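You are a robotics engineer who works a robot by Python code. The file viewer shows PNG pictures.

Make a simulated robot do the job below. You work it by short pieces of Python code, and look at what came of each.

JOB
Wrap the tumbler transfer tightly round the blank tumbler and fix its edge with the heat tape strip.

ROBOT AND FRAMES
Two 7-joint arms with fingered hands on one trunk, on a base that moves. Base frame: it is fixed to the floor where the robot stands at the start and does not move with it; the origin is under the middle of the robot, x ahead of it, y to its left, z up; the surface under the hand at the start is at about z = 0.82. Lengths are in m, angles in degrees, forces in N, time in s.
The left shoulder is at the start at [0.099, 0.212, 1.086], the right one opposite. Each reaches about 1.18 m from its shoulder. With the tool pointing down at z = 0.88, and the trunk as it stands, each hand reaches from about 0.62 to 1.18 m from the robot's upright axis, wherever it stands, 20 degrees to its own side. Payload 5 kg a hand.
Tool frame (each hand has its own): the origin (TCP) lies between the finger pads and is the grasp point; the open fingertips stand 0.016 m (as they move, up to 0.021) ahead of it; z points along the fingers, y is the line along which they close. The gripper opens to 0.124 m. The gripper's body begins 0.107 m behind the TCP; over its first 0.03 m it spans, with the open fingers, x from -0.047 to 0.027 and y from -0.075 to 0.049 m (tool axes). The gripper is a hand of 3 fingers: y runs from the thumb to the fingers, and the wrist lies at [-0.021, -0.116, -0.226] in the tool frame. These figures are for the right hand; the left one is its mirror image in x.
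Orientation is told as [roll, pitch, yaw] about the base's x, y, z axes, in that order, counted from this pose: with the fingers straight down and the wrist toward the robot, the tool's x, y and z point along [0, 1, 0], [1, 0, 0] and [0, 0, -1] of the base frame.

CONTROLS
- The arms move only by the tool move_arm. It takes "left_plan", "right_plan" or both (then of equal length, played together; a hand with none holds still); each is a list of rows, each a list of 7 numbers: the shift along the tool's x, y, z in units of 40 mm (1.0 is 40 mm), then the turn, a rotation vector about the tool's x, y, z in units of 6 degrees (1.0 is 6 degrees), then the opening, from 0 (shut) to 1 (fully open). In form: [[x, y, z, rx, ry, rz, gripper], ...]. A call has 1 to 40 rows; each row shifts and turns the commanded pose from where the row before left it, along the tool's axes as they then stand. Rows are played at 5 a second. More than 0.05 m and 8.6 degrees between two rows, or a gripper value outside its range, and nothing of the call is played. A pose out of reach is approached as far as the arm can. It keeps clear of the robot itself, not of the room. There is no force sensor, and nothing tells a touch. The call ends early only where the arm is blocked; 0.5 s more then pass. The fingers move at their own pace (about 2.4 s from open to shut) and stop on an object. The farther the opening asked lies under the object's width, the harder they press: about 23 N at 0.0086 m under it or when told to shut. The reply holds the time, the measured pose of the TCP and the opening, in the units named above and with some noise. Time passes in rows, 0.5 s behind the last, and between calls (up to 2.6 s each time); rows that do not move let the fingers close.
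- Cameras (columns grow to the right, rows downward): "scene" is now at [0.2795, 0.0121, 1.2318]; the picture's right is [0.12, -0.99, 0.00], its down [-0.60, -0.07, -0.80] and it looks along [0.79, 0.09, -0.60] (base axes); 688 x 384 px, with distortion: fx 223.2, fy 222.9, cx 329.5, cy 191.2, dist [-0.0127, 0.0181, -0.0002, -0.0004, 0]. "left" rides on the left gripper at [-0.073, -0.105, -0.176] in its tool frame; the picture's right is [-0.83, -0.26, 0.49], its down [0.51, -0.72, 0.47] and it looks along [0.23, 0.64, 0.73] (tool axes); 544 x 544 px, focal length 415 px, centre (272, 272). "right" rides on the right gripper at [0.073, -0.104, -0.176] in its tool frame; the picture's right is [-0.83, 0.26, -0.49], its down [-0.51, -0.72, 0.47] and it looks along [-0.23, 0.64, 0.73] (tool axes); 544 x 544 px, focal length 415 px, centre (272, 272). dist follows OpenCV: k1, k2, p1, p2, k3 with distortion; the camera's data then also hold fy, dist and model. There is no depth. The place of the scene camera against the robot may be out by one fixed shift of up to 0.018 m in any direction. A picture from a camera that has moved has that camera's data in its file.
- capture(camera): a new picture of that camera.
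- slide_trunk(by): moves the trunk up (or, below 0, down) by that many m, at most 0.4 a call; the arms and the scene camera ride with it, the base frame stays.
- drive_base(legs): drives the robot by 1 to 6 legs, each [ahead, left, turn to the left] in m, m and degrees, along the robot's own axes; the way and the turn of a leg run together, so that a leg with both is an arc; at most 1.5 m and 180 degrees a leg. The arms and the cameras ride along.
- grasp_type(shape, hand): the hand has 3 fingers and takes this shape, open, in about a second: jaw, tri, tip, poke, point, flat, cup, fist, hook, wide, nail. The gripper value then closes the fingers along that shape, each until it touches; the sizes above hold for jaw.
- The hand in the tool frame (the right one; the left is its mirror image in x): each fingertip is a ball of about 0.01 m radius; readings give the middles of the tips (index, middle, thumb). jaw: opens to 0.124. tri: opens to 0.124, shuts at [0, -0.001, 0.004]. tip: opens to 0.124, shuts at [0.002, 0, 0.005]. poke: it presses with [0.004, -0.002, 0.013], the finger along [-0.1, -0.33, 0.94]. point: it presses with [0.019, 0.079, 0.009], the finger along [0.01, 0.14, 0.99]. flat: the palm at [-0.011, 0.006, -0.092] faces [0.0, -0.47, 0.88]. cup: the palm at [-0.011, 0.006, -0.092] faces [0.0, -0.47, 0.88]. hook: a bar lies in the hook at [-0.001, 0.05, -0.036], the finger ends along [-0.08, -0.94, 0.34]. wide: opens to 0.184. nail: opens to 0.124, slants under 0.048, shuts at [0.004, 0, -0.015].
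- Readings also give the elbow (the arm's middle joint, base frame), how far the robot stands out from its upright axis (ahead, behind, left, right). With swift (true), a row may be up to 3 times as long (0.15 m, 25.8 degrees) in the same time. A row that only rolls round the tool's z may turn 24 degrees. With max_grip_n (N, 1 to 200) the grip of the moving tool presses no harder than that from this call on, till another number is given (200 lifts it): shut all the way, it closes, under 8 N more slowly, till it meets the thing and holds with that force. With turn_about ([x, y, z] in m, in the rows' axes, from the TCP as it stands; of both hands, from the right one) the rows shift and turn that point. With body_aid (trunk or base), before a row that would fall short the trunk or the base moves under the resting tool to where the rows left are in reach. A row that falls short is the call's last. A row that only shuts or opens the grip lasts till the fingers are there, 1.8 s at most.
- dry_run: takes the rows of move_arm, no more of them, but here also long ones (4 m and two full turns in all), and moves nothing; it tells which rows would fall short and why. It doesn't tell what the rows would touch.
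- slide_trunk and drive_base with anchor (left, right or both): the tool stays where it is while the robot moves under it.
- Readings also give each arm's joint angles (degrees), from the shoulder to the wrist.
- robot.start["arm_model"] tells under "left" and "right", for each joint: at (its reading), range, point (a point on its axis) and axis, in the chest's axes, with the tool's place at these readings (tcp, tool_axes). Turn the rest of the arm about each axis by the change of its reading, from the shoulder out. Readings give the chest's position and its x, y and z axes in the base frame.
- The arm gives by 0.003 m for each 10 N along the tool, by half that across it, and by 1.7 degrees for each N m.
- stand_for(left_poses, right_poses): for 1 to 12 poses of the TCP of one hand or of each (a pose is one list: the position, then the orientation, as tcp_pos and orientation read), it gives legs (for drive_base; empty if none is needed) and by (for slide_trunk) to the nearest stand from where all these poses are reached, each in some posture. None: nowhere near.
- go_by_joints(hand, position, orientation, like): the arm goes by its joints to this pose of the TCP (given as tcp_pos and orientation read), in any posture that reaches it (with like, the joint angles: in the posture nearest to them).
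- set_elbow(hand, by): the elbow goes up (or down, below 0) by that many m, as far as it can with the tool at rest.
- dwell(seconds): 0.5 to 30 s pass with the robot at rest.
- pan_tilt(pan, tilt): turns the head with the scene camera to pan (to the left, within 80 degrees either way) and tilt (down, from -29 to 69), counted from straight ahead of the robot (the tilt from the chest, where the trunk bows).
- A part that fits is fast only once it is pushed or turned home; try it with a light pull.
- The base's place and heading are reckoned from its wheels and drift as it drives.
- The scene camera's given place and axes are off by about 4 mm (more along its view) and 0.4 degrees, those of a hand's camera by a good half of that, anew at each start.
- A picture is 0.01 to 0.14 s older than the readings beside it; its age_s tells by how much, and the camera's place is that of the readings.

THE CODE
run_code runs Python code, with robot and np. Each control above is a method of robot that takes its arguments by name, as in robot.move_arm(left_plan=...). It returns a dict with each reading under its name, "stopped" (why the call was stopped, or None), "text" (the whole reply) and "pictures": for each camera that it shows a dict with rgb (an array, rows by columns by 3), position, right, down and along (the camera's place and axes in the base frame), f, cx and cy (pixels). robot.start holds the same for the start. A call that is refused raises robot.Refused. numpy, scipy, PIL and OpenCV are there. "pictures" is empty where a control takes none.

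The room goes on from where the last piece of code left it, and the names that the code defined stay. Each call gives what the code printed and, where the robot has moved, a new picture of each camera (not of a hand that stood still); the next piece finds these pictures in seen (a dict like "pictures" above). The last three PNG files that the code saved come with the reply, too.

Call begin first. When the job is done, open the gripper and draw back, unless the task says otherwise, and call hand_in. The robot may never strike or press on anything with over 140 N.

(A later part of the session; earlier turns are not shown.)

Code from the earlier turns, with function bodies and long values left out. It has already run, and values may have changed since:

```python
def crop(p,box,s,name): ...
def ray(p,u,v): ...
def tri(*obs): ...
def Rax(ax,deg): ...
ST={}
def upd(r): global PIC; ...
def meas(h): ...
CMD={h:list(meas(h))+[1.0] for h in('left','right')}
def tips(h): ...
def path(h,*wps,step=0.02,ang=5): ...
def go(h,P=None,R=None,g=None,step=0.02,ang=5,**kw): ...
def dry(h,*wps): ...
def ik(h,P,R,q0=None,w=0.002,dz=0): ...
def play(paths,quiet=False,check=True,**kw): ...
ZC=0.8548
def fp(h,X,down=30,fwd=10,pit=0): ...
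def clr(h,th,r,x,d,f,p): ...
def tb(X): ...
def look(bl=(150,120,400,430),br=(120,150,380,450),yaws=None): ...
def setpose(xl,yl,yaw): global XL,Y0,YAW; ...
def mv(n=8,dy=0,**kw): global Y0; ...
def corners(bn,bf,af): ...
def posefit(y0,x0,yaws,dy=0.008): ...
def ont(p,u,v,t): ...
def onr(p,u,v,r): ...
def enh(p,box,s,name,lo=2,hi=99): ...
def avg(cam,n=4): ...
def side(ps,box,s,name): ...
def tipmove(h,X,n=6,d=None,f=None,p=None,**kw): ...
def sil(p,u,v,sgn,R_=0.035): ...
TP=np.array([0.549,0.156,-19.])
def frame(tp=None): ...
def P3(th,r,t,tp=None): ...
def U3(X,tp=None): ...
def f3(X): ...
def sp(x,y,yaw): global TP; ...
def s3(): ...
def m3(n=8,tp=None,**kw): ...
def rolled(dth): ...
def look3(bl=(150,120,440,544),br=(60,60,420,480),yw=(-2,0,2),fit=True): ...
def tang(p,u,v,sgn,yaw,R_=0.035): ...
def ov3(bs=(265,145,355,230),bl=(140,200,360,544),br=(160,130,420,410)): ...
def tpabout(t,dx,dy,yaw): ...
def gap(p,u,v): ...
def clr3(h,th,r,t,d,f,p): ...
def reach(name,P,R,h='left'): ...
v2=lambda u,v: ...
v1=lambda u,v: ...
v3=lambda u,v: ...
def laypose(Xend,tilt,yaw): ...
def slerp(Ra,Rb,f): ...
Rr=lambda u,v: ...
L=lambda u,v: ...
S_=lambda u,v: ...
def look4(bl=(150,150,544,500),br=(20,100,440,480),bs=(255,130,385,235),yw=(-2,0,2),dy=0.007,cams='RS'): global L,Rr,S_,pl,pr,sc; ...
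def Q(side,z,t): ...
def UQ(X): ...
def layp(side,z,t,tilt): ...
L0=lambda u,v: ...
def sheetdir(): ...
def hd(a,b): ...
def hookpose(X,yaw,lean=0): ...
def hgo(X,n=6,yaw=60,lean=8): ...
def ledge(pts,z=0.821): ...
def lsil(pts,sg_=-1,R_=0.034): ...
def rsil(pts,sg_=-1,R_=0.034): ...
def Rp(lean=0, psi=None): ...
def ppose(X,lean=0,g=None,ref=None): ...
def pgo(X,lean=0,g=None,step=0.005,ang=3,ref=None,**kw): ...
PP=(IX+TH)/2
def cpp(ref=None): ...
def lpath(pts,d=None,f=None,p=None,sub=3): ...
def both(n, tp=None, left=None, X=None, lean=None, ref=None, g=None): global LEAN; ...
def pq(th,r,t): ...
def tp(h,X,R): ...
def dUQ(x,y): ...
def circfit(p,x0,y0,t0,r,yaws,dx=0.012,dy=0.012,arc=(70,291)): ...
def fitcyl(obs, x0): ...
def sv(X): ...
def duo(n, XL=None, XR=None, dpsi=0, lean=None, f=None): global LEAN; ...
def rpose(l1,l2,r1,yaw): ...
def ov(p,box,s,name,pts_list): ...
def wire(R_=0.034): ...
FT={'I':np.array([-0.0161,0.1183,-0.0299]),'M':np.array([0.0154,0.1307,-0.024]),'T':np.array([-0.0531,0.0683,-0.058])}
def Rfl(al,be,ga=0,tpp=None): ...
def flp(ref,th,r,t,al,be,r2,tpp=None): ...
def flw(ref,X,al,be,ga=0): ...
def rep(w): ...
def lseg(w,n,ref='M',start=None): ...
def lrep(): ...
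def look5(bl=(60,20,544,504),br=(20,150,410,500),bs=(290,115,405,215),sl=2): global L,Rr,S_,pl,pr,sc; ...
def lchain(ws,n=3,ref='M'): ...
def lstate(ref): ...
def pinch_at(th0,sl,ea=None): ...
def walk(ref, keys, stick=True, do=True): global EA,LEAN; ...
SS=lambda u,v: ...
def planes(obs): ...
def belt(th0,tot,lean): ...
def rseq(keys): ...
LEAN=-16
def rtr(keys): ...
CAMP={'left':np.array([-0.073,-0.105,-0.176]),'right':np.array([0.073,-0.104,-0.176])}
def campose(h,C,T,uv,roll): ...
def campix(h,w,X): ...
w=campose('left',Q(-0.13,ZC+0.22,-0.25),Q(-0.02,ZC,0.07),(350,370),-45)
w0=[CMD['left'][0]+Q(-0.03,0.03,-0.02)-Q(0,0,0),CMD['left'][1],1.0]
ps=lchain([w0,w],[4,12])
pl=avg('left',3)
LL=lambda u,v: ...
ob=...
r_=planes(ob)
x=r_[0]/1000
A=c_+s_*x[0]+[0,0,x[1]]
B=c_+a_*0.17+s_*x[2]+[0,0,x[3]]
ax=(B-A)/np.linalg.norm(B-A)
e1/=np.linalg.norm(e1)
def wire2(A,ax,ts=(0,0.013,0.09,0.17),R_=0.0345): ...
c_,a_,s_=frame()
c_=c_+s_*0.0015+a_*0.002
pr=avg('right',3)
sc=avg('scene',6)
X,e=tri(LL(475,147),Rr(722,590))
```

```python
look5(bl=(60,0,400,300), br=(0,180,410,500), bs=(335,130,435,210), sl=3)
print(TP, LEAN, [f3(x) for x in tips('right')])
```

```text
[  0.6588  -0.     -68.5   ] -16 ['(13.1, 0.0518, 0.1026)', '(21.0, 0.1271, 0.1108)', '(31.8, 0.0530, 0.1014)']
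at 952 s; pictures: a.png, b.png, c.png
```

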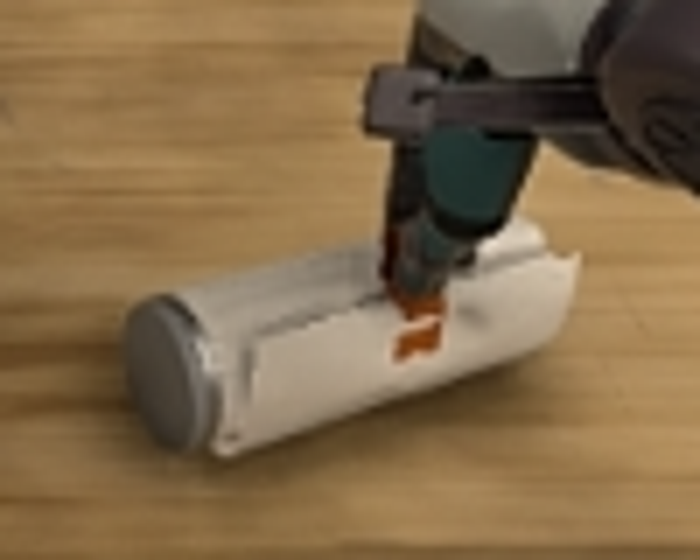

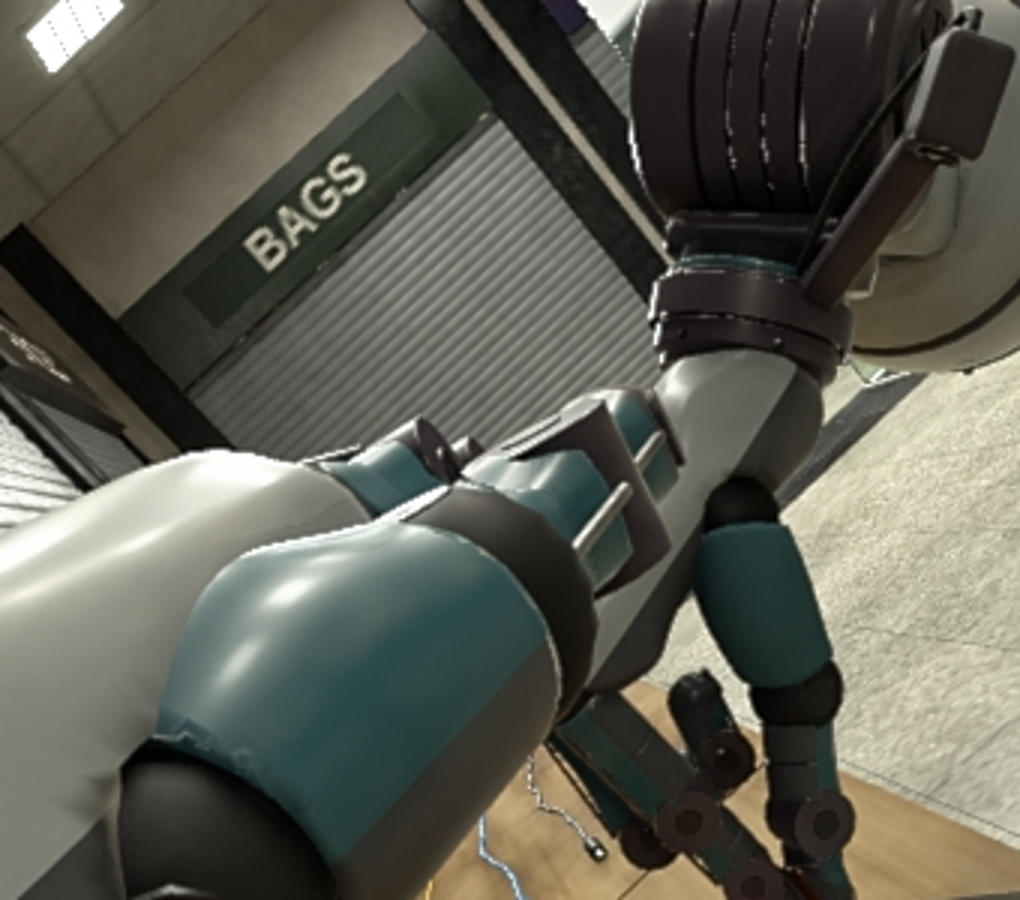

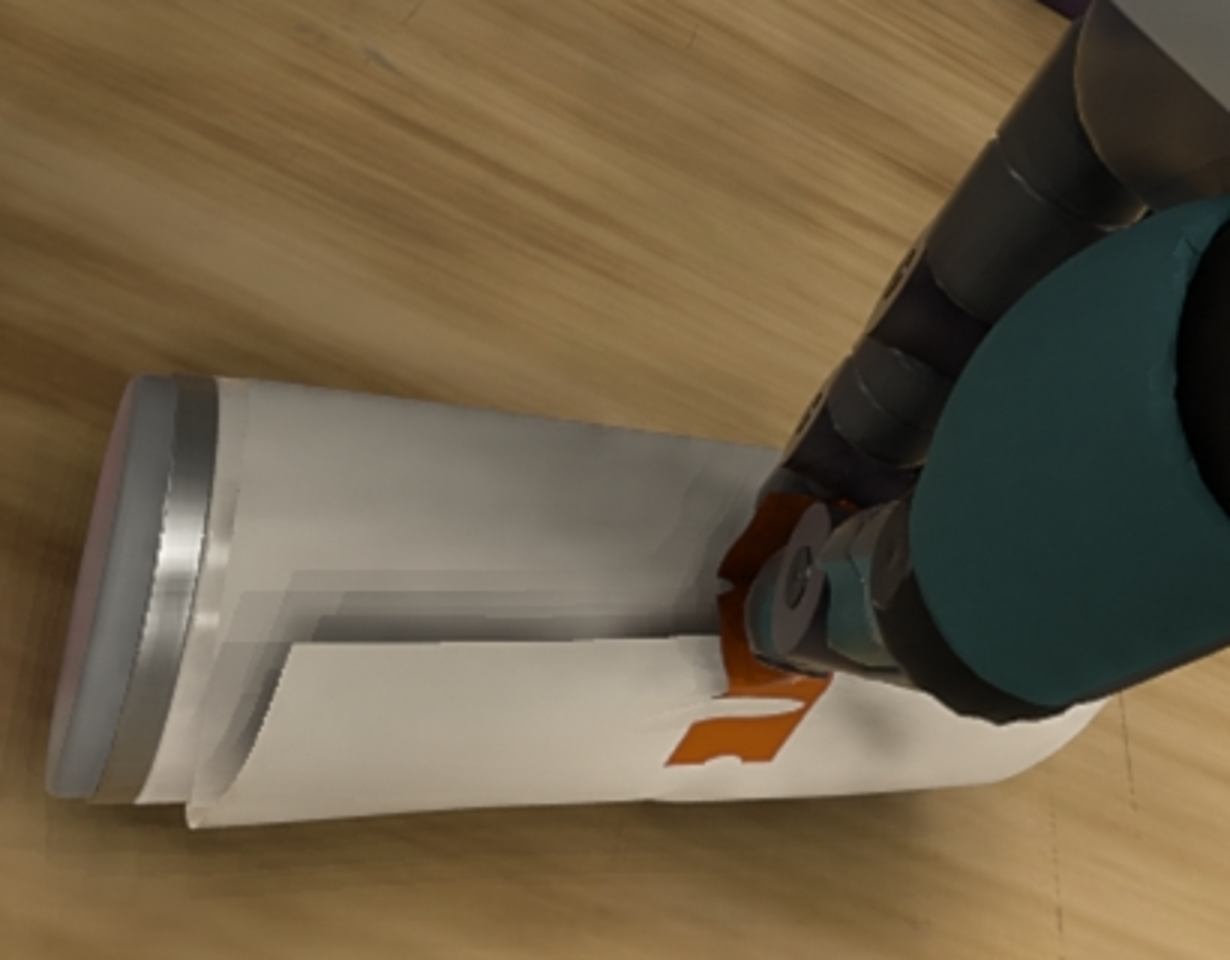

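```python
crop(pl,(0,0,544,544),2,'b.png')
print(sv(cpp())-[0,ZC,0],PP,FT)
```

```text
[0.0178 0.0471 0.1002] [ 0.0015 -0.0022  0.0054] {'I': array([-0.0161,  0.1183, -0.0299]), 'M': array([ 0.0154,  0.1307, -0.024 ]), 'T': array([-0.0531,  0.0683, -0.058 ])}
at 952 s; pictures: b.png
```

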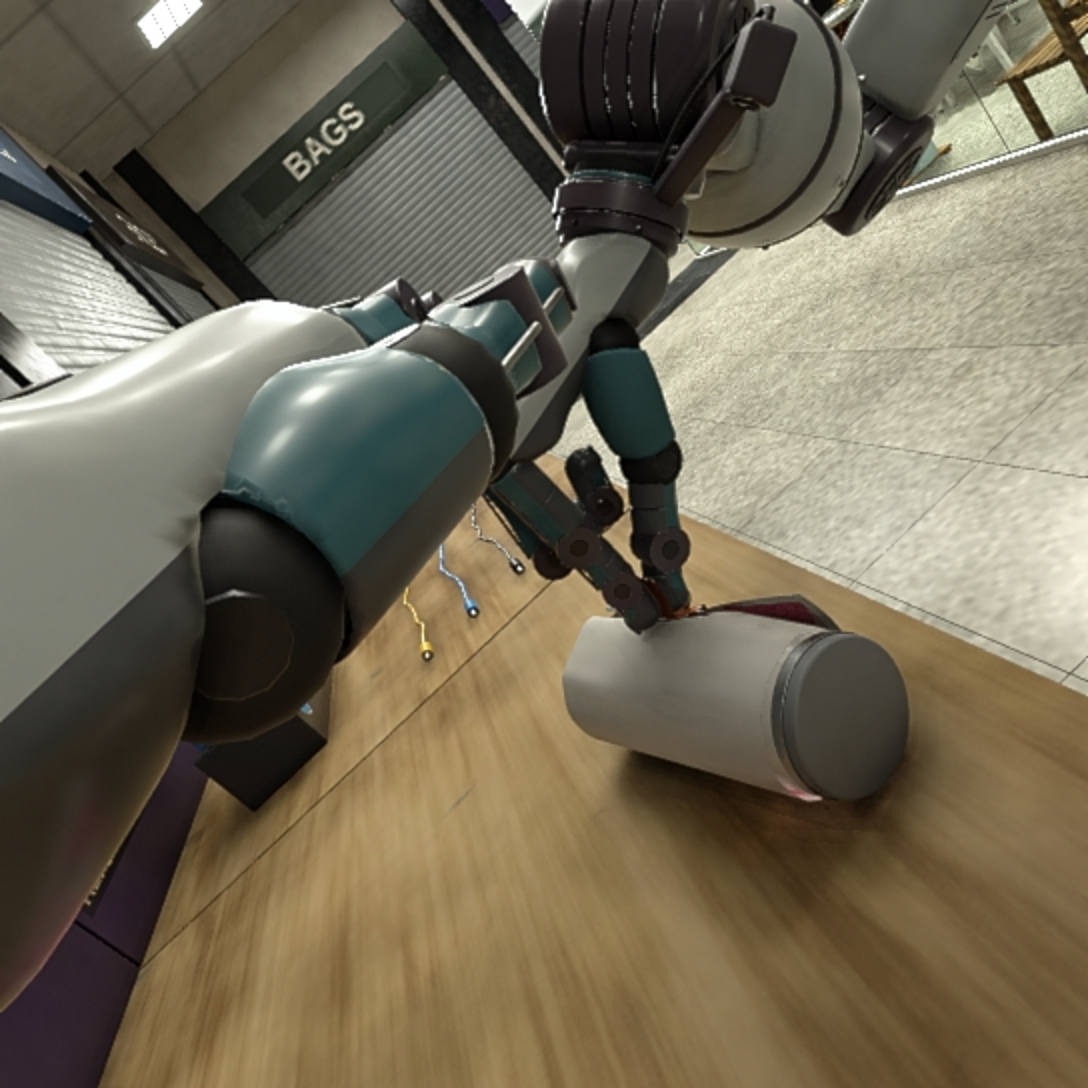

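```python
crop(pl,(270,260,470,420),6,'b.png')
for side,dz,t in ((0.0,0.12,-0.28),(0.03,0.12,-0.28),(0.0,0.16,-0.28),(0.05,0.15,-0.25),(-0.03,0.14,-0.28),(0.0,0.10,-0.30)):
  for uv in ((400,330),(430,430),(450,250)):
    for roll in (-20,0,20):
        w=campose('left',Q(side,ZC+dz,t),Q(0,ZC,0.05),uv,roll);q,e,ea_,pts=ik('left',w[0],w[1])
        tipz=min((w[0]+w[1]@FT[k])[2] for k in 'IMT')
        if e<2 and ea_<1 and tipz>0.86: print(side,dz,t,uv,roll,q,round(tipz,3),[sv(w[0]+w[1]@FT[k]).round(3) for k in 'M'],pts[-1].round(3))
```

```text
0.0 0.12 -0.28 (400, 330) -20 [ 71.  29. -27.  98.  96. -53. -48.] 1.011 [array([-0.069,  1.033, -0.   ])] [0.649 0.278 0.998]
0.0 0.12 -0.28 (400, 330) 0 [ 72.  29. -27. 101.  96. -57. -63.] 1.007 [array([-0.013,  1.047,  0.005])] [0.638 0.263 1.027]
0.0 0.12 -0.28 (400, 330) 20 [ 73.  29. -28. 104.  94. -60. -78.] 0.991 [array([0.044, 1.041, 0.003])] [0.618 0.246 1.048]
0.0 0.12 -0.28 (430, 430) -20 [ 69.  25. -22.  98. 107. -54. -59.] 1.053 [array([-0.041,  1.091, -0.013])] [0.647 0.274 1.005]
0.0 0.12 -0.28 (430, 430) 0 [ 71.  25. -22. 100. 107. -61. -74.] 1.04 [array([ 0.03 ,  1.093, -0.012])] [0.635 0.259 1.032]
0.0 0.12 -0.28 (430, 430) 20 [ 72.  25. -24. 103. 105. -67. -88.] 1.013 [array([ 0.097,  1.072, -0.02 ])] [0.613 0.243 1.052]
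0.0 0.12 -0.28 (450, 250) -20 [ 68.  28. -22. 101.  79. -54. -37.] 0.992 [array([-0.119,  1.01 , -0.014])] [0.644 0.293 1.   ]
0.0 0.12 -0.28 (450, 250) 0 [ 70.  28. -24. 103.  82. -53. -55.] 1.002 [array([-0.07 ,  1.041, -0.002])] [0.635 0.278 1.029]
0.0 0.12 -0.28 (450, 250) 20 [ 71.  29. -25. 106.  83. -53. -72.] 1.0 [array([-0.012,  1.055,  0.003])] [0.616 0.261 1.051]
0.03 0.12 -0.28 (400, 330) -20 [ 66.  28. -23. 104.  87. -52. -42.] 1.012 [array([-0.057,  1.036, -0.006])] [0.618 0.273 1.002]
0.03 0.12 -0.28 (400, 330) 0 [ 69.  28. -25. 106.  88. -55. -58.] 1.006 [array([-0.002,  1.047,  0.003])] [0.608 0.257 1.03 ]
0.03 0.12 -0.28 (400, 330) 20 [ 71.  29. -27. 110.  86. -57. -73.] 0.989 [array([0.055, 1.04 , 0.006])] [0.589 0.239 1.05 ]
0.03 0.12 -0.28 (430, 430) -20 [ 66.  25. -20. 104. 100. -51. -56.] 1.052 [array([-0.025,  1.093, -0.017])] [0.617 0.269 1.01 ]
0.03 0.12 -0.28 (430, 430) 0 [ 68.  25. -22. 106. 100. -57. -71.] 1.037 [array([ 0.046,  1.092, -0.011])] [0.604 0.252 1.036]
0.03 0.12 -0.28 (430, 430) 20 [ 70.  26. -25. 109.  99. -62. -84.] 1.008 [array([ 0.113,  1.068, -0.013])] [0.582 0.234 1.054]
0.03 0.12 -0.28 (450, 250) -20 [ 63.  23. -16. 107.  69. -57. -34.] 0.994 [array([-0.108,  1.015, -0.023])] [0.613 0.288 1.004]
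0.03 0.12 -0.28 (450, 250) 0 [ 66.  25. -19. 109.  72. -55. -50.] 1.002 [array([-0.058,  1.044, -0.008])] [0.603 0.272 1.032]
0.03 0.12 -0.28 (450, 250) 20 [ 68.  27. -22. 112.  74. -54. -67.] 0.999 [array([0.   , 1.056, 0.001])] [0.585 0.254 1.054]
0.0 0.16 -0.28 (400, 330) -20 [ 75.  30. -28.  99.  92. -57. -41.] 1.03 [array([-0.065,  1.045,  0.005])] [0.649 0.274 1.038]
0.0 0.16 -0.28 (400, 330) 0 [ 77.  30. -30. 101.  93. -61. -58.] 1.025 [array([-0.009,  1.057,  0.011])] [0.639 0.257 1.065]
0.0 0.16 -0.28 (400, 330) 20 [ 79.  30. -31. 104.  92. -64. -73.] 1.009 [array([0.048, 1.051, 0.008])] [0.619 0.238 1.085]
0.0 0.16 -0.28 (430, 430) -20 [ 73.  27. -25.  99. 103. -56. -52.] 1.072 [array([-0.038,  1.104, -0.002])] [0.648 0.271 1.044]
0.0 0.16 -0.28 (430, 430) 0 [ 76.  27. -26. 101. 104. -62. -67.] 1.059 [array([ 0.033,  1.105, -0.002])] [0.636 0.253 1.07 ]
0.0 0.16 -0.28 (430, 430) 20 [ 77.  27. -28. 104. 103. -68. -81.] 1.033 [array([ 0.1  ,  1.084, -0.012])] [0.614 0.235 1.088]
0.0 0.16 -0.28 (450, 250) -20 [ 73.  29. -24. 102.  76. -59. -33.] 1.013 [array([-0.115,  1.026, -0.01 ])] [0.645 0.288 1.043]
0.0 0.16 -0.28 (450, 250) 0 [ 75.  30. -26. 104.  79. -58. -50.] 1.02 [array([-0.064,  1.055,  0.004])] [0.635 0.271 1.07 ]
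0.0 0.16 -0.28 (450, 250) 20 [ 77.  30. -28. 107.  81. -58. -67.] 1.018 [array([-0.005,  1.066,  0.01 ])] [0.616 0.252 1.091]
0.05 0.15 -0.25 (400, 330) -20 [ 69.  24. -23. 107.  73. -59. -33.] 1.018 [array([-0.048,  1.038,  0.025])] [0.609 0.238 1.036]
0.05 0.15 -0.25 (400, 330) 0 [ 73.  26. -28. 109.  75. -59. -49.] 1.011 [array([0.008, 1.045, 0.038])] [0.6   0.218 1.061]
0.05 0.15 -0.25 (400, 330) 20 [ 76.  28. -32. 111.  76. -61. -63.] 0.992 [array([0.064, 1.035, 0.042])] [0.581 0.197 1.079]
0.05 0.15 -0.25 (430, 430) -20 [ 69.  24. -23. 107.  86. -52. -45.] 1.058 [array([-0.013,  1.095,  0.023])] [0.608 0.234 1.042]
0.05 0.15 -0.25 (430, 430) 0 [ 73.  25. -27. 108.  89. -57. -61.] 1.042 [array([0.057, 1.089, 0.032])] [0.596 0.213 1.066]
0.05 0.15 -0.25 (430, 430) 20 [ 76.  27. -31. 111.  90. -61. -75.] 1.012 [array([0.123, 1.062, 0.029])] [0.576 0.192 1.082]
0.05 0.15 -0.25 (450, 250) -20 [ 66.  21. -18. 110.  57. -64. -28.] 1.004 [array([-0.097,  1.023,  0.004])] [0.603 0.252 1.04 ]
0.05 0.15 -0.25 (450, 250) 0 [ 70.  23. -22. 111.  60. -61. -43.] 1.009 [array([-0.046,  1.047,  0.025])] [0.594 0.232 1.066]
0.05 0.15 -0.25 (450, 250) 20 [ 72.  25. -27. 114.  62. -59. -59.] 1.004 [array([0.012, 1.054, 0.038])] [0.576 0.21  1.084]
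-0.03 0.14 -0.28 (400, 330) -20 [ 76.  29. -30.  93. 101. -58. -49.] 1.02 [array([-0.078,  1.036,  0.007])] [0.679 0.281 1.015]
-0.03 0.14 -0.28 (400, 330) 0 [ 78.  28. -29.  95. 101. -62. -65.] 1.017 [array([-0.022,  1.051,  0.008])] [0.668 0.265 1.043]
-0.03 0.14 -0.28 (400, 330) 20 [ 78.  28. -29.  99.  99. -66. -80.] 1.003 [array([0.035, 1.048, 0.002])] [0.648 0.25  1.064]
-0.03 0.14 -0.28 (430, 430) -20 [ 74.  25. -24.  92. 111. -59. -58.] 1.063 [array([-0.055,  1.096, -0.005])] [0.678 0.278 1.02 ]
-0.03 0.14 -0.28 (430, 430) 0 [ 76.  25. -25.  94. 110. -66. -73.] 1.053 [array([ 0.015,  1.1  , -0.009])] [0.665 0.262 1.048]
-0.03 0.14 -0.28 (430, 430) 20 [ 77.  25. -26.  98. 109. -72. -87.] 1.028 [array([ 0.083,  1.083, -0.023])] [0.643 0.247 1.068]
-0.03 0.14 -0.28 (450, 250) -20 [ 75.  31. -28.  95.  87. -56. -40.] 1.001 [array([-0.128,  1.014, -0.003])] [0.675 0.295 1.018]
-0.03 0.14 -0.28 (450, 250) 0 [ 76.  30. -28.  97.  89. -56. -58.] 1.011 [array([-0.078,  1.045,  0.006])] [0.666 0.28  1.046]
-0.03 0.14 -0.28 (450, 250) 20 [ 77.  29. -28. 101.  90. -58. -75.] 1.01 [array([-0.02 ,  1.06 ,  0.007])] [0.646 0.264 1.069]
0.0 0.1 -0.3 (400, 330) -20 [ 67.  29. -24.  98. 101. -52. -52.] 1.006 [array([-0.071,  1.031, -0.025])] [0.641 0.299 0.978]
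0.0 0.1 -0.3 (400, 330) 0 [ 68.  29. -23. 101.  99. -56. -68.] 1.002 [array([-0.016,  1.046, -0.021])] [0.63  0.285 1.007]
0.0 0.1 -0.3 (400, 330) 20 [ 69.  29. -24. 105.  97. -59. -82.] 0.986 [array([ 0.041,  1.042, -0.022])] [0.61  0.271 1.03 ]
0.0 0.1 -0.3 (430, 430) -20 [ 65.  24. -18.  98. 111. -55. -64.] 1.046 [array([-0.044,  1.089, -0.042])] [0.639 0.295 0.986]
0.0 0.1 -0.3 (430, 430) 0 [ 67.  24. -18. 100. 110. -62. -78.] 1.034 [array([ 0.027,  1.092, -0.041])] [0.626 0.282 1.013]
0.0 0.1 -0.3 (430, 430) 20 [ 68.  25. -20. 104. 107. -67. -91.] 1.007 [array([ 0.095,  1.071, -0.047])] [0.604 0.267 1.034]
0.0 0.1 -0.3 (450, 250) -20 [ 65.  29. -20. 101.  84. -51. -41.] 0.986 [array([-0.122,  1.006, -0.038])] [0.637 0.314 0.978]
0.0 0.1 -0.3 (450, 250) 0 [ 66.  29. -21. 103.  86. -51. -59.] 0.996 [array([-0.074,  1.039, -0.028])] [0.627 0.301 1.008]
0.0 0.1 -0.3 (450, 250) 20 [ 67.  29. -21. 107.  87. -52. -76.] 0.995 [array([-0.016,  1.054, -0.024])] [0.608 0.286 1.031]
at 952 s; pictures: b.png
```

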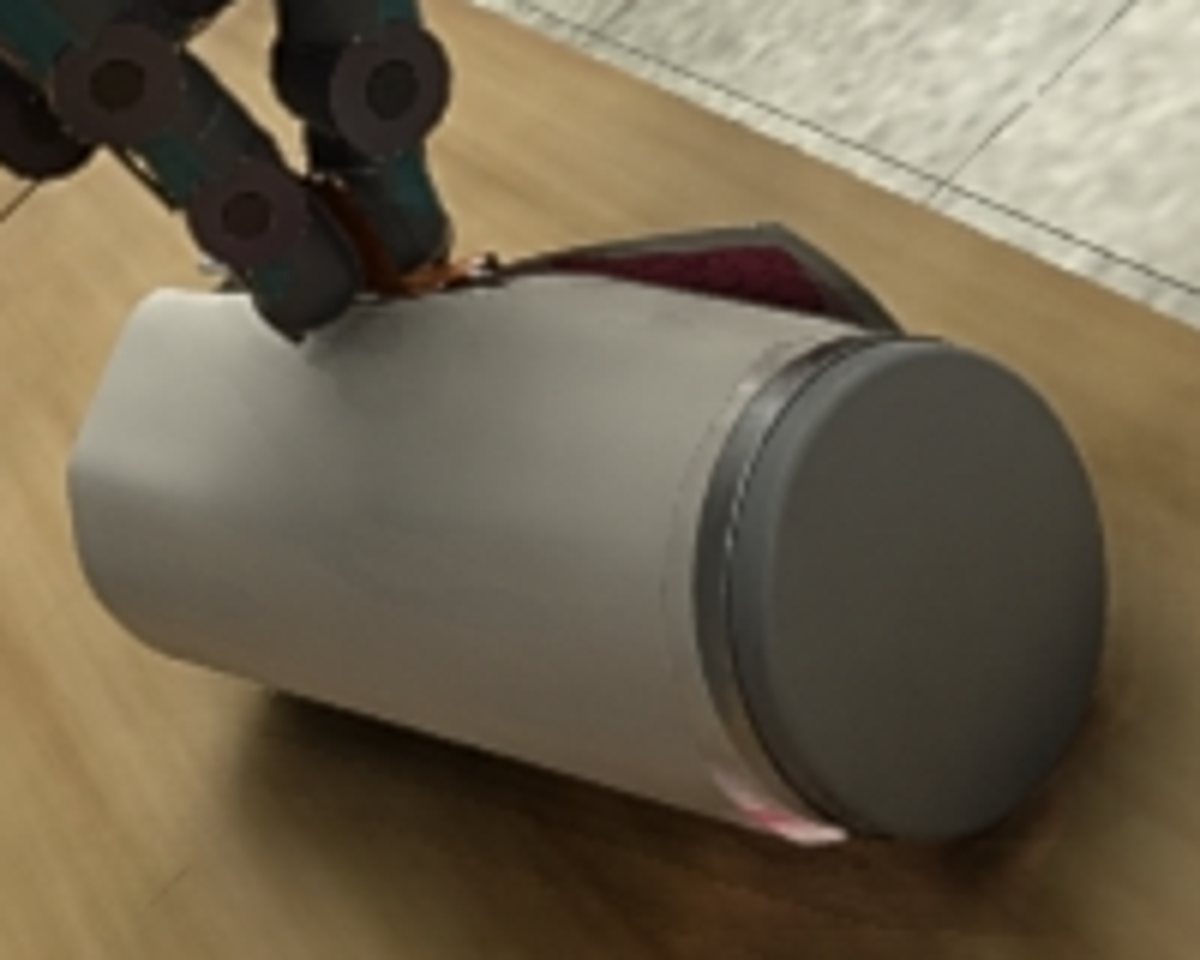

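```python
w=campose('left',Q(0.035,ZC+0.06,-0.27),Q(0,ZC,0.05),(400,330),-20);q,e,ea_,pts=ik('left',w[0],w[1]);print(q,e,ea_,pts.round(3),[sv(w[0]+w[1]@FT[k]).round(3) for k in 'IMT'],sv(w[0]+w[1]@CAMP['left']),sv(CMD['right'][0]+CMD['right'][1]@CAMP['right']))
P_=path('left',w);print(len(P_))
print([sv(p[0]+p[1]@FT['M']).round(3) for p in P_[::2]])
dry('left',w)
```

```text
[ 60.  24. -20. 102.  95. -45. -54.] 0.0 0.0 [[-0.011  0.221  1.144]
 [-0.01   0.305  1.144]
 [ 0.05   0.363  1.027]
 [ 0.222  0.487  0.765]
 [ 0.355  0.441  0.804]
 [ 0.593  0.319  0.941]
 [ 0.615  0.269  0.942]] [array([-0.03 ,  1.01 , -0.023]), array([-0.061,  1.018, -0.012]), array([ 0.009,  0.985, -0.073])] [ 0.035   0.9148 -0.27  ] [ 0.129   1.0542 -0.0129]
10
[array([-0.04 ,  1.068,  0.027]), array([-0.045,  1.058,  0.023]), array([-0.051,  1.048,  0.016]), array([-0.056,  1.037,  0.006]), array([-0.06 ,  1.025, -0.006])]
every row is in reach
left fingertips at the last pose, as now bent (base frame): [[0.676, 0.137, 1.011], [0.708, 0.128, 1.02], [0.638, 0.186, 0.986]]
at 952 s; pictures: scene
```

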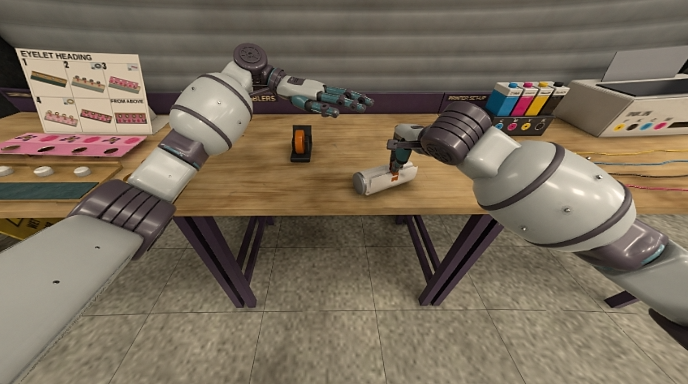

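```python
VIEW_A=list(CMD['left'])
w=campose('left',Q(0.04,ZC+0.085,-0.27),Q(0,ZC,0.05),(400,330),-20);VIEW_B=w
go('left',w[0],w[1],quiet=True,step=0.015,ang=4)
print(ST['left_joint angles'],ST.get('left_elbow'))
look5(bl=(300,230,500,410), br=(0,180,410,500), bs=(335,130,435,210), sl=6)
```

```text
[65.9, 32.1, -29.6, 104.5, 92.7, -39.5, -47.0] [0.4257, 0.7614, 0.8119]
at 955 s; pictures: scene, left, a.png, b.png, c.png
```

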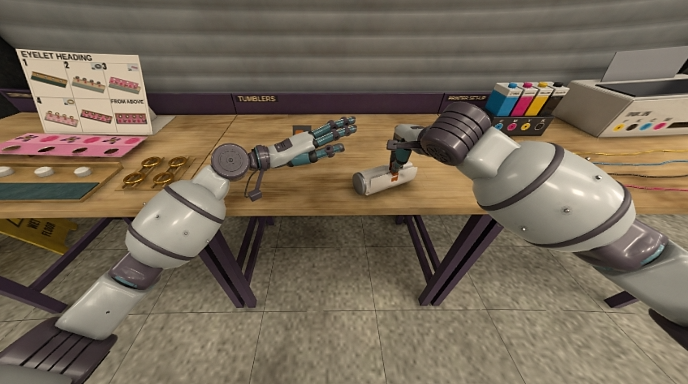

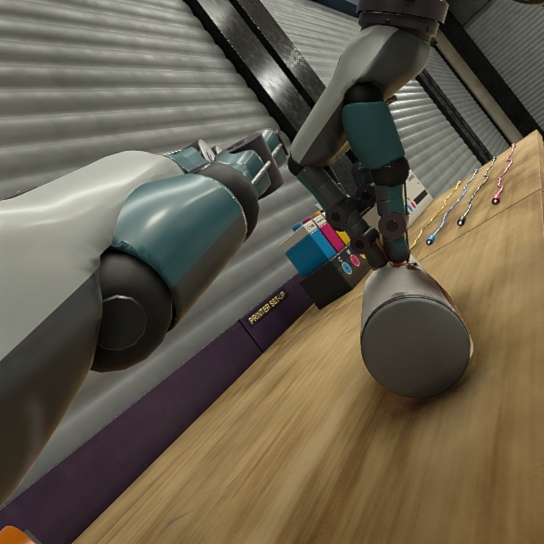

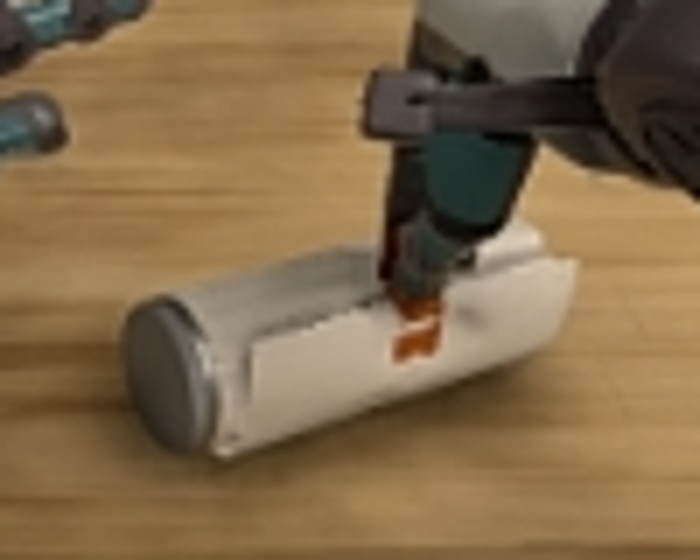

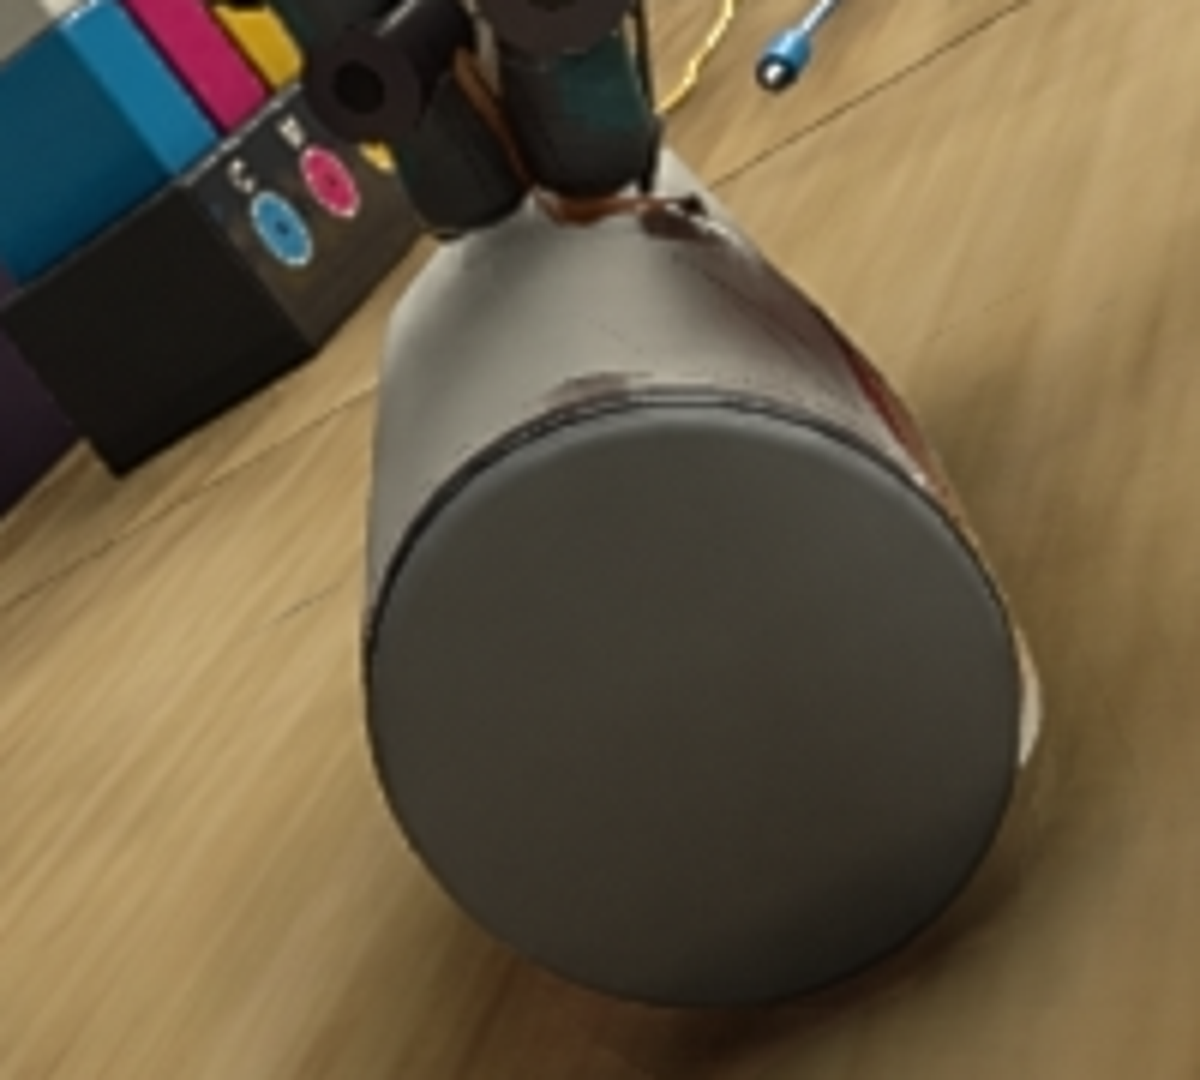

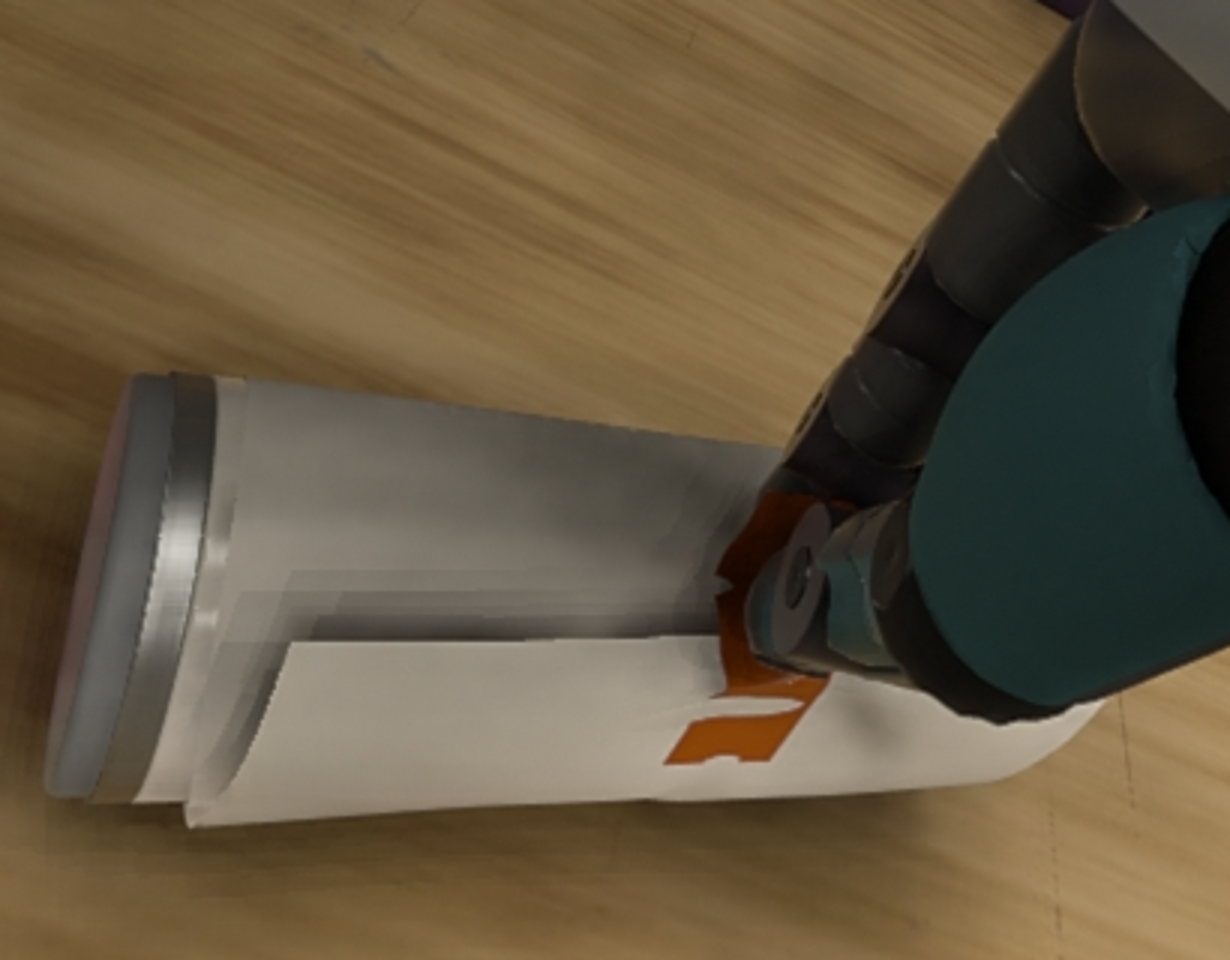

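```python
def onT(p,u,v,t):
    c,a,s=frame();o,d=ray(p,u,v);k=(t-(o-c)@a)/(d@a);return o+k*d
lid=[(370,670),(400,560),(480,460),(600,415),(700,412),(850,455),(960,540),(1018,680),(1005,800),(940,910),(820,985),(700,1003),(560,970),(440,870),(385,770)]
X=np.array([sv(onT(*L(u,v),0.001))[:2]-[0,ZC] for u,v in lid]);
from scipy.optimize import least_squares
r=least_squares(lambda x:np.hypot(X[:,0]-x[0],X[:,1]-x[1])-x[2],[0,0,0.034]);print(r.x.round(4),(r.fun*1000).round(1))
```

```text
[0.002  0.0007 0.0335] [-0.   0.4  1.2  0.2 -0.5 -0.7 -0.  -0.  -0.1  0.3  0.4  0.3  0.1 -0.8 -0.6]
at 955 s; pictures: none, as the robot has not moved
```

```python
sft=frame()[2]*0.002
W=[([P3(a,0.0345,t)+sft for a in range(0,361,10)],c) for t,c in ((0.022,(0,255,0)),(0.10,(255,255,0)),(0.18,(0,255,255)))]
ov(pl,(350,235,490,405),7,'b.png',W)
W2=[([P3(a,0.0345,t)+sft for a in range(0,361,10)],c) for t,c in ((0.0,(255,0,0)),(0.022,(0,255,0)),(0.10,(255,255,0)),(0.18,(0,255,255)))]
ov(sc,(345,145,430,205),12,'a.png',W2)
ov(pr,(0,280,410,480),3,'c.png',W2)
```

```text
at 955 s; pictures: b.png, a.png, c.png
```

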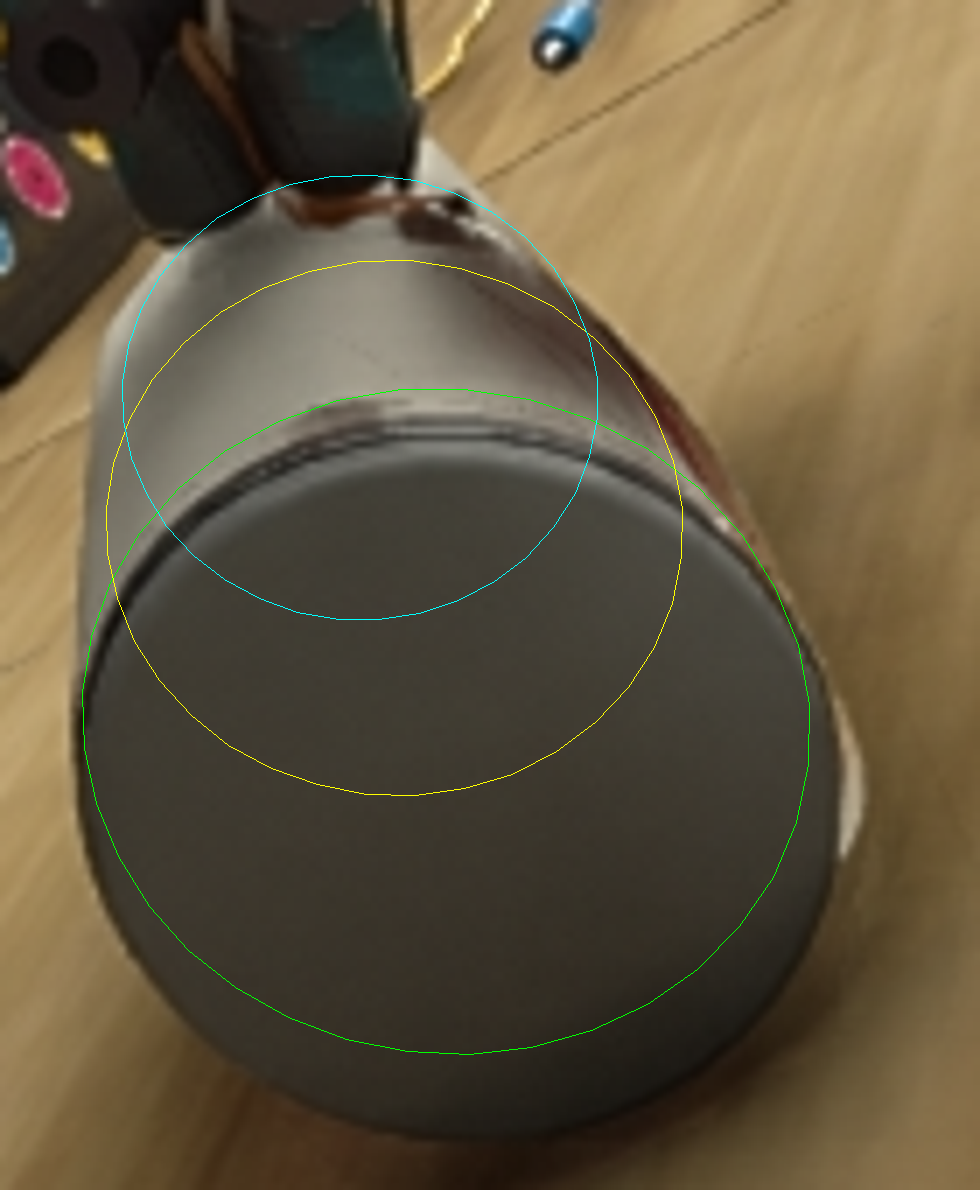

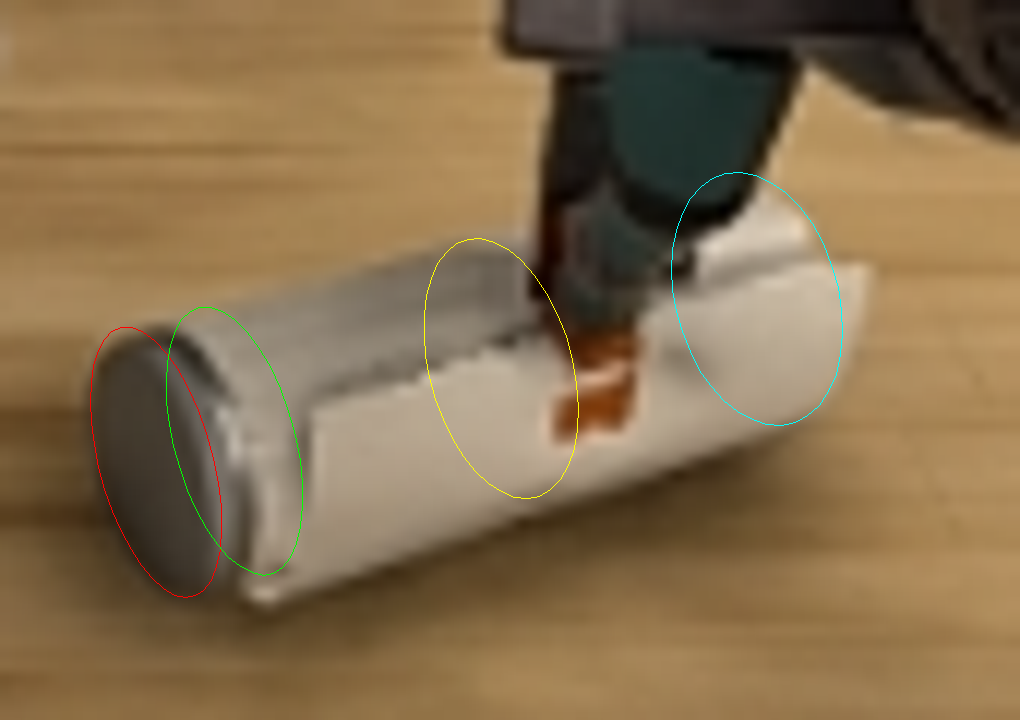

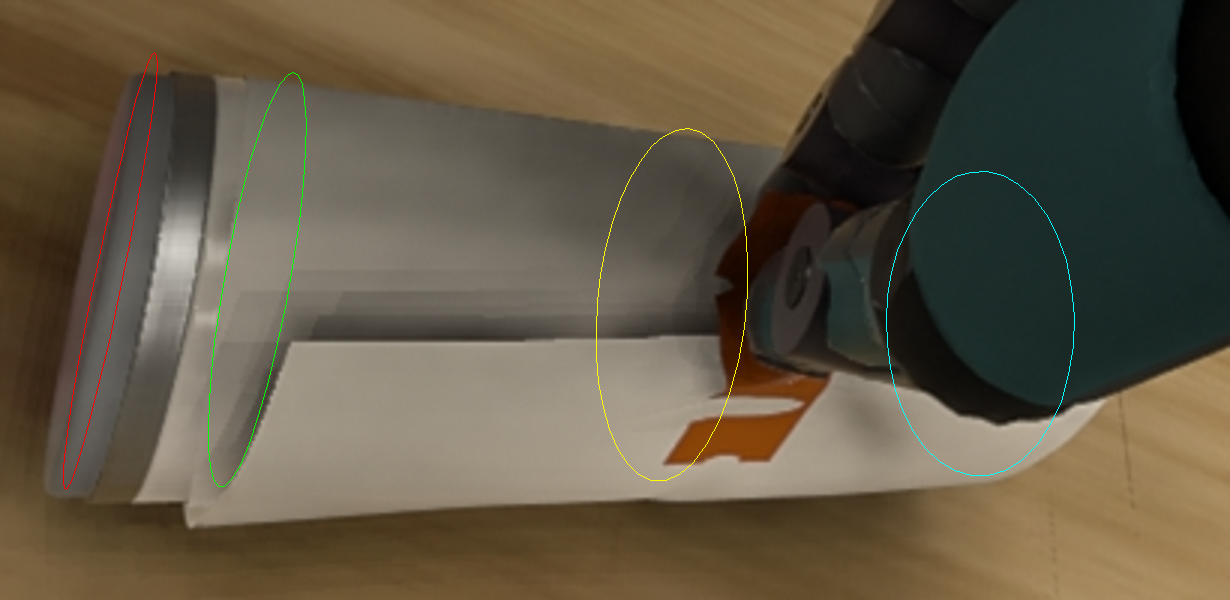

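```python
grid=[]
for sd in np.arange(-0.08,0.081,0.02): grid.append(([Q(sd,ZC+z,0.115) for z in (0.03,0.18)],(0,255,0) if abs(sd)>1e-6 else (255,0,0)))
for z in np.arange(0.04,0.181,0.02): grid.append(([Q(sd,ZC+z,0.115) for sd in (-0.08,0.08)],(0,255,0) if abs(z-0.1)>1e-6 else (255,0,0)))
ov(pl,(250,60,470,300),5,'b.png',grid)
def Rst(be,yaw=0,tilt=0,tpp=None):
    c,a,s=frame(tpp);z=np.cos(np.radians(be))*s-np.sin(np.radians(be))*np.array([0,0,1.]);R=np.stack([np.cross(a,z),a,z],1)
    return Rax([0,0,1],yaw)@Rax(s,tilt)@R
for be in (25,30,35,40,45,50):
    R=Rst(be);P=P3(20,0.0435,0.102);q,e,ea_,pts=ik('left',P,R,q0=[98,20,-38,67,112,-89,-71])
    print(be,q,e,ea_,pts[3:].round(3).tolist(),sv(P+R@CAMP['left']).round(3))
```

```text
25 [100.   0. -49.  38. 114. -91. -13.] 0.0 0.0 [[0.438, 0.274, 0.974], [0.575, 0.228, 0.955], [0.838, 0.086, 0.972], [0.814, 0.04, 0.953]] [-0.114  1.036 -0.003]
30 [100.   2. -50.  42. 112. -89. -13.] 0.0 0.0 [[0.438, 0.287, 0.974], [0.574, 0.236, 0.962], [0.832, 0.083, 0.99], [0.808, 0.038, 0.968]] [-0.101  1.047 -0.003]
35 [100.   3. -52.  47. 110. -87. -13.] 0.0 0.0 [[0.439, 0.298, 0.975], [0.574, 0.242, 0.969], [0.823, 0.08, 1.008], [0.802, 0.036, 0.982]] [-0.087  1.056 -0.003]
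40 [100.   4. -53.  50. 107. -85. -13.] 0.0 0.0 [[0.439, 0.308, 0.976], [0.572, 0.248, 0.976], [0.813, 0.076, 1.024], [0.794, 0.033, 0.996]] [-0.073  1.065 -0.003]
45 [100.   6. -53.  54. 104. -83. -13.] 0.0 0.0 [[0.44, 0.318, 0.977], [0.57, 0.252, 0.982], [0.802, 0.071, 1.04], [0.786, 0.029, 1.009]] [-0.058  1.072 -0.003]
50 [100.   7. -54.  58. 100. -82. -12.] 0.0 0.0 [[0.44, 0.326, 0.977], [0.567, 0.256, 0.987], [0.79, 0.067, 1.055], [0.776, 0.025, 1.021]] [-0.042  1.077 -0.003]
at 955 s; pictures: b.png
```

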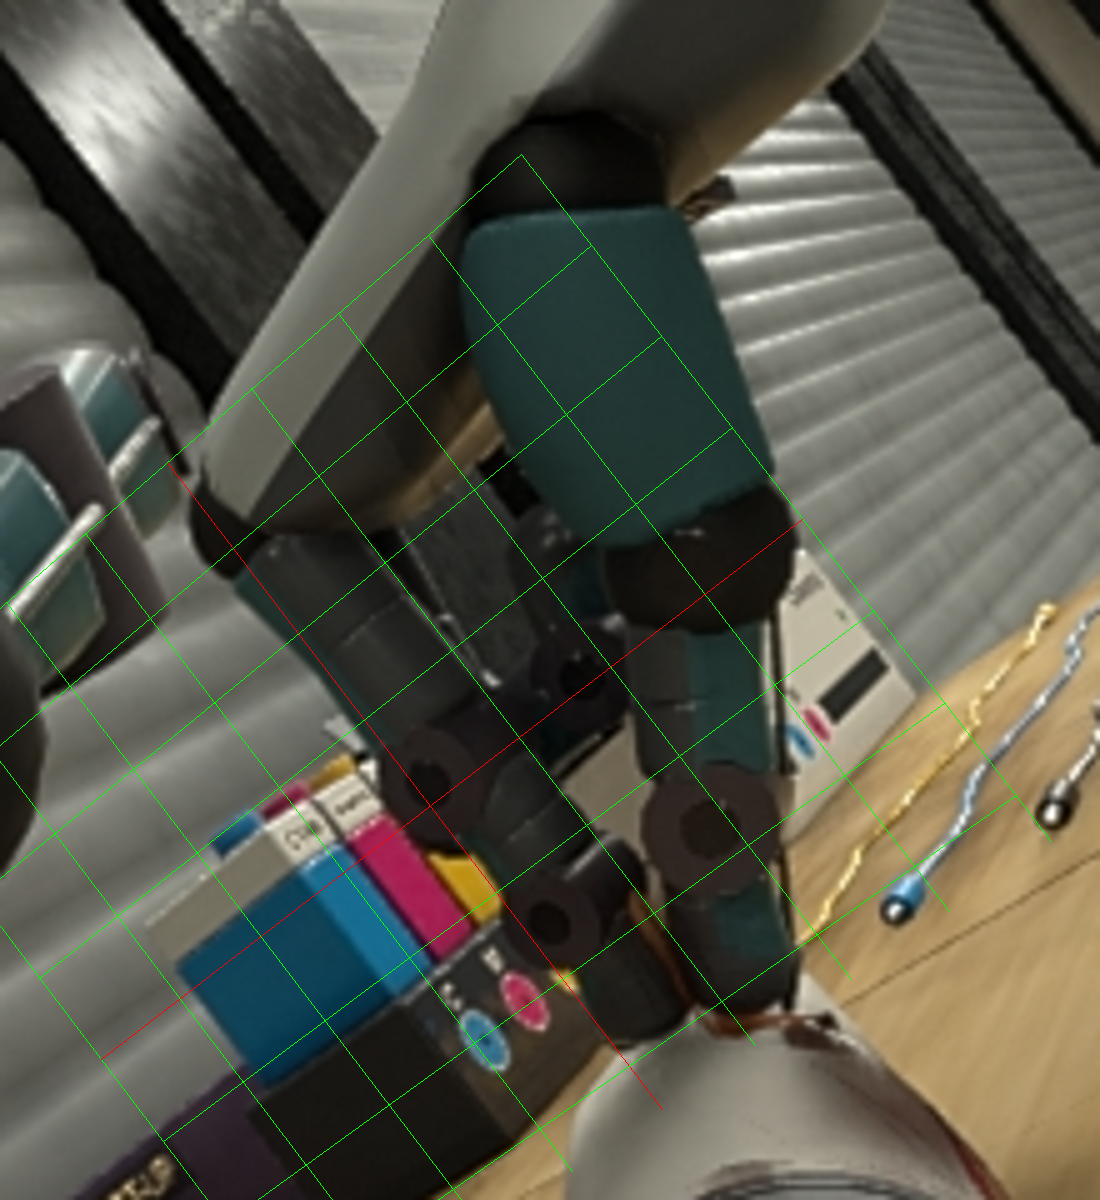

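```python
print(sv(CMD['left'][0]).round(3))
go('left',CMD['left'][0]+[0,0,0.05],quiet=True)
upd(robot.grasp_type(shape='tip',hand='left'));CMD['left'][2]=1.0
R=Rst(40);Pf=P3(20,0.0435,0.102);Ppre=Pf-0.06*R[:,2]+[0,0,0.035]
W1=[Q(-0.06,1.02,-0.02),R,0.42];W2=[Ppre,R,0.42]
P_=path('left',W1,W2,step=0.02,ang=5);print(len(P_))
for p in P_[::3]: print(sv(p[0]).round(3),sv(p[0]+p[1]@CAMP['left']).round(3),sv(p[0]+p[1]@[0,0.08,0]).round(3),(p[0]+p[1]@[0.021,-0.116,-0.226]).round(3))
dry('left',W1,W2)
```

```text
[-0.047  0.91  -0.073]
22
[-0.048  0.964 -0.069] [ 0.032  1.009 -0.267] [-0.048  1.021 -0.014] [0.6   0.313 1.038]
[-0.051  0.976 -0.059] [ 0.001  1.065 -0.251] [-0.056  1.023  0.005] [0.646 0.302 1.083]
[-0.053  0.988 -0.048] [-0.035  1.113 -0.226] [-0.061  1.023  0.023] [0.697 0.284 1.116]
[-0.056  1.    -0.038] [-0.077  1.151 -0.193] [-0.063  1.022  0.039] [0.751 0.262 1.139]
[-0.058  1.012 -0.027] [-0.12   1.178 -0.154] [-0.062  1.021  0.052] [0.804 0.236 1.149]
[-0.056  1.013 -0.003] [-0.144  1.182 -0.108] [-0.056  1.013  0.077] [0.841 0.199 1.142]
[-0.043  0.991  0.05 ] [-0.131  1.16  -0.055] [-0.043  0.991  0.13 ] [0.849 0.146 1.12 ]
[-0.031  0.969  0.102] [-0.119  1.138 -0.003] [-0.031  0.969  0.182] [0.856 0.093 1.098]
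every row is in reach
left fingertips at the last pose, as now bent (base frame): [[0.686, -0.059, 0.967], [0.732, 0.019, 0.993], [0.673, 0.079, 0.973]]
at 957 s; pictures: scene, left
```

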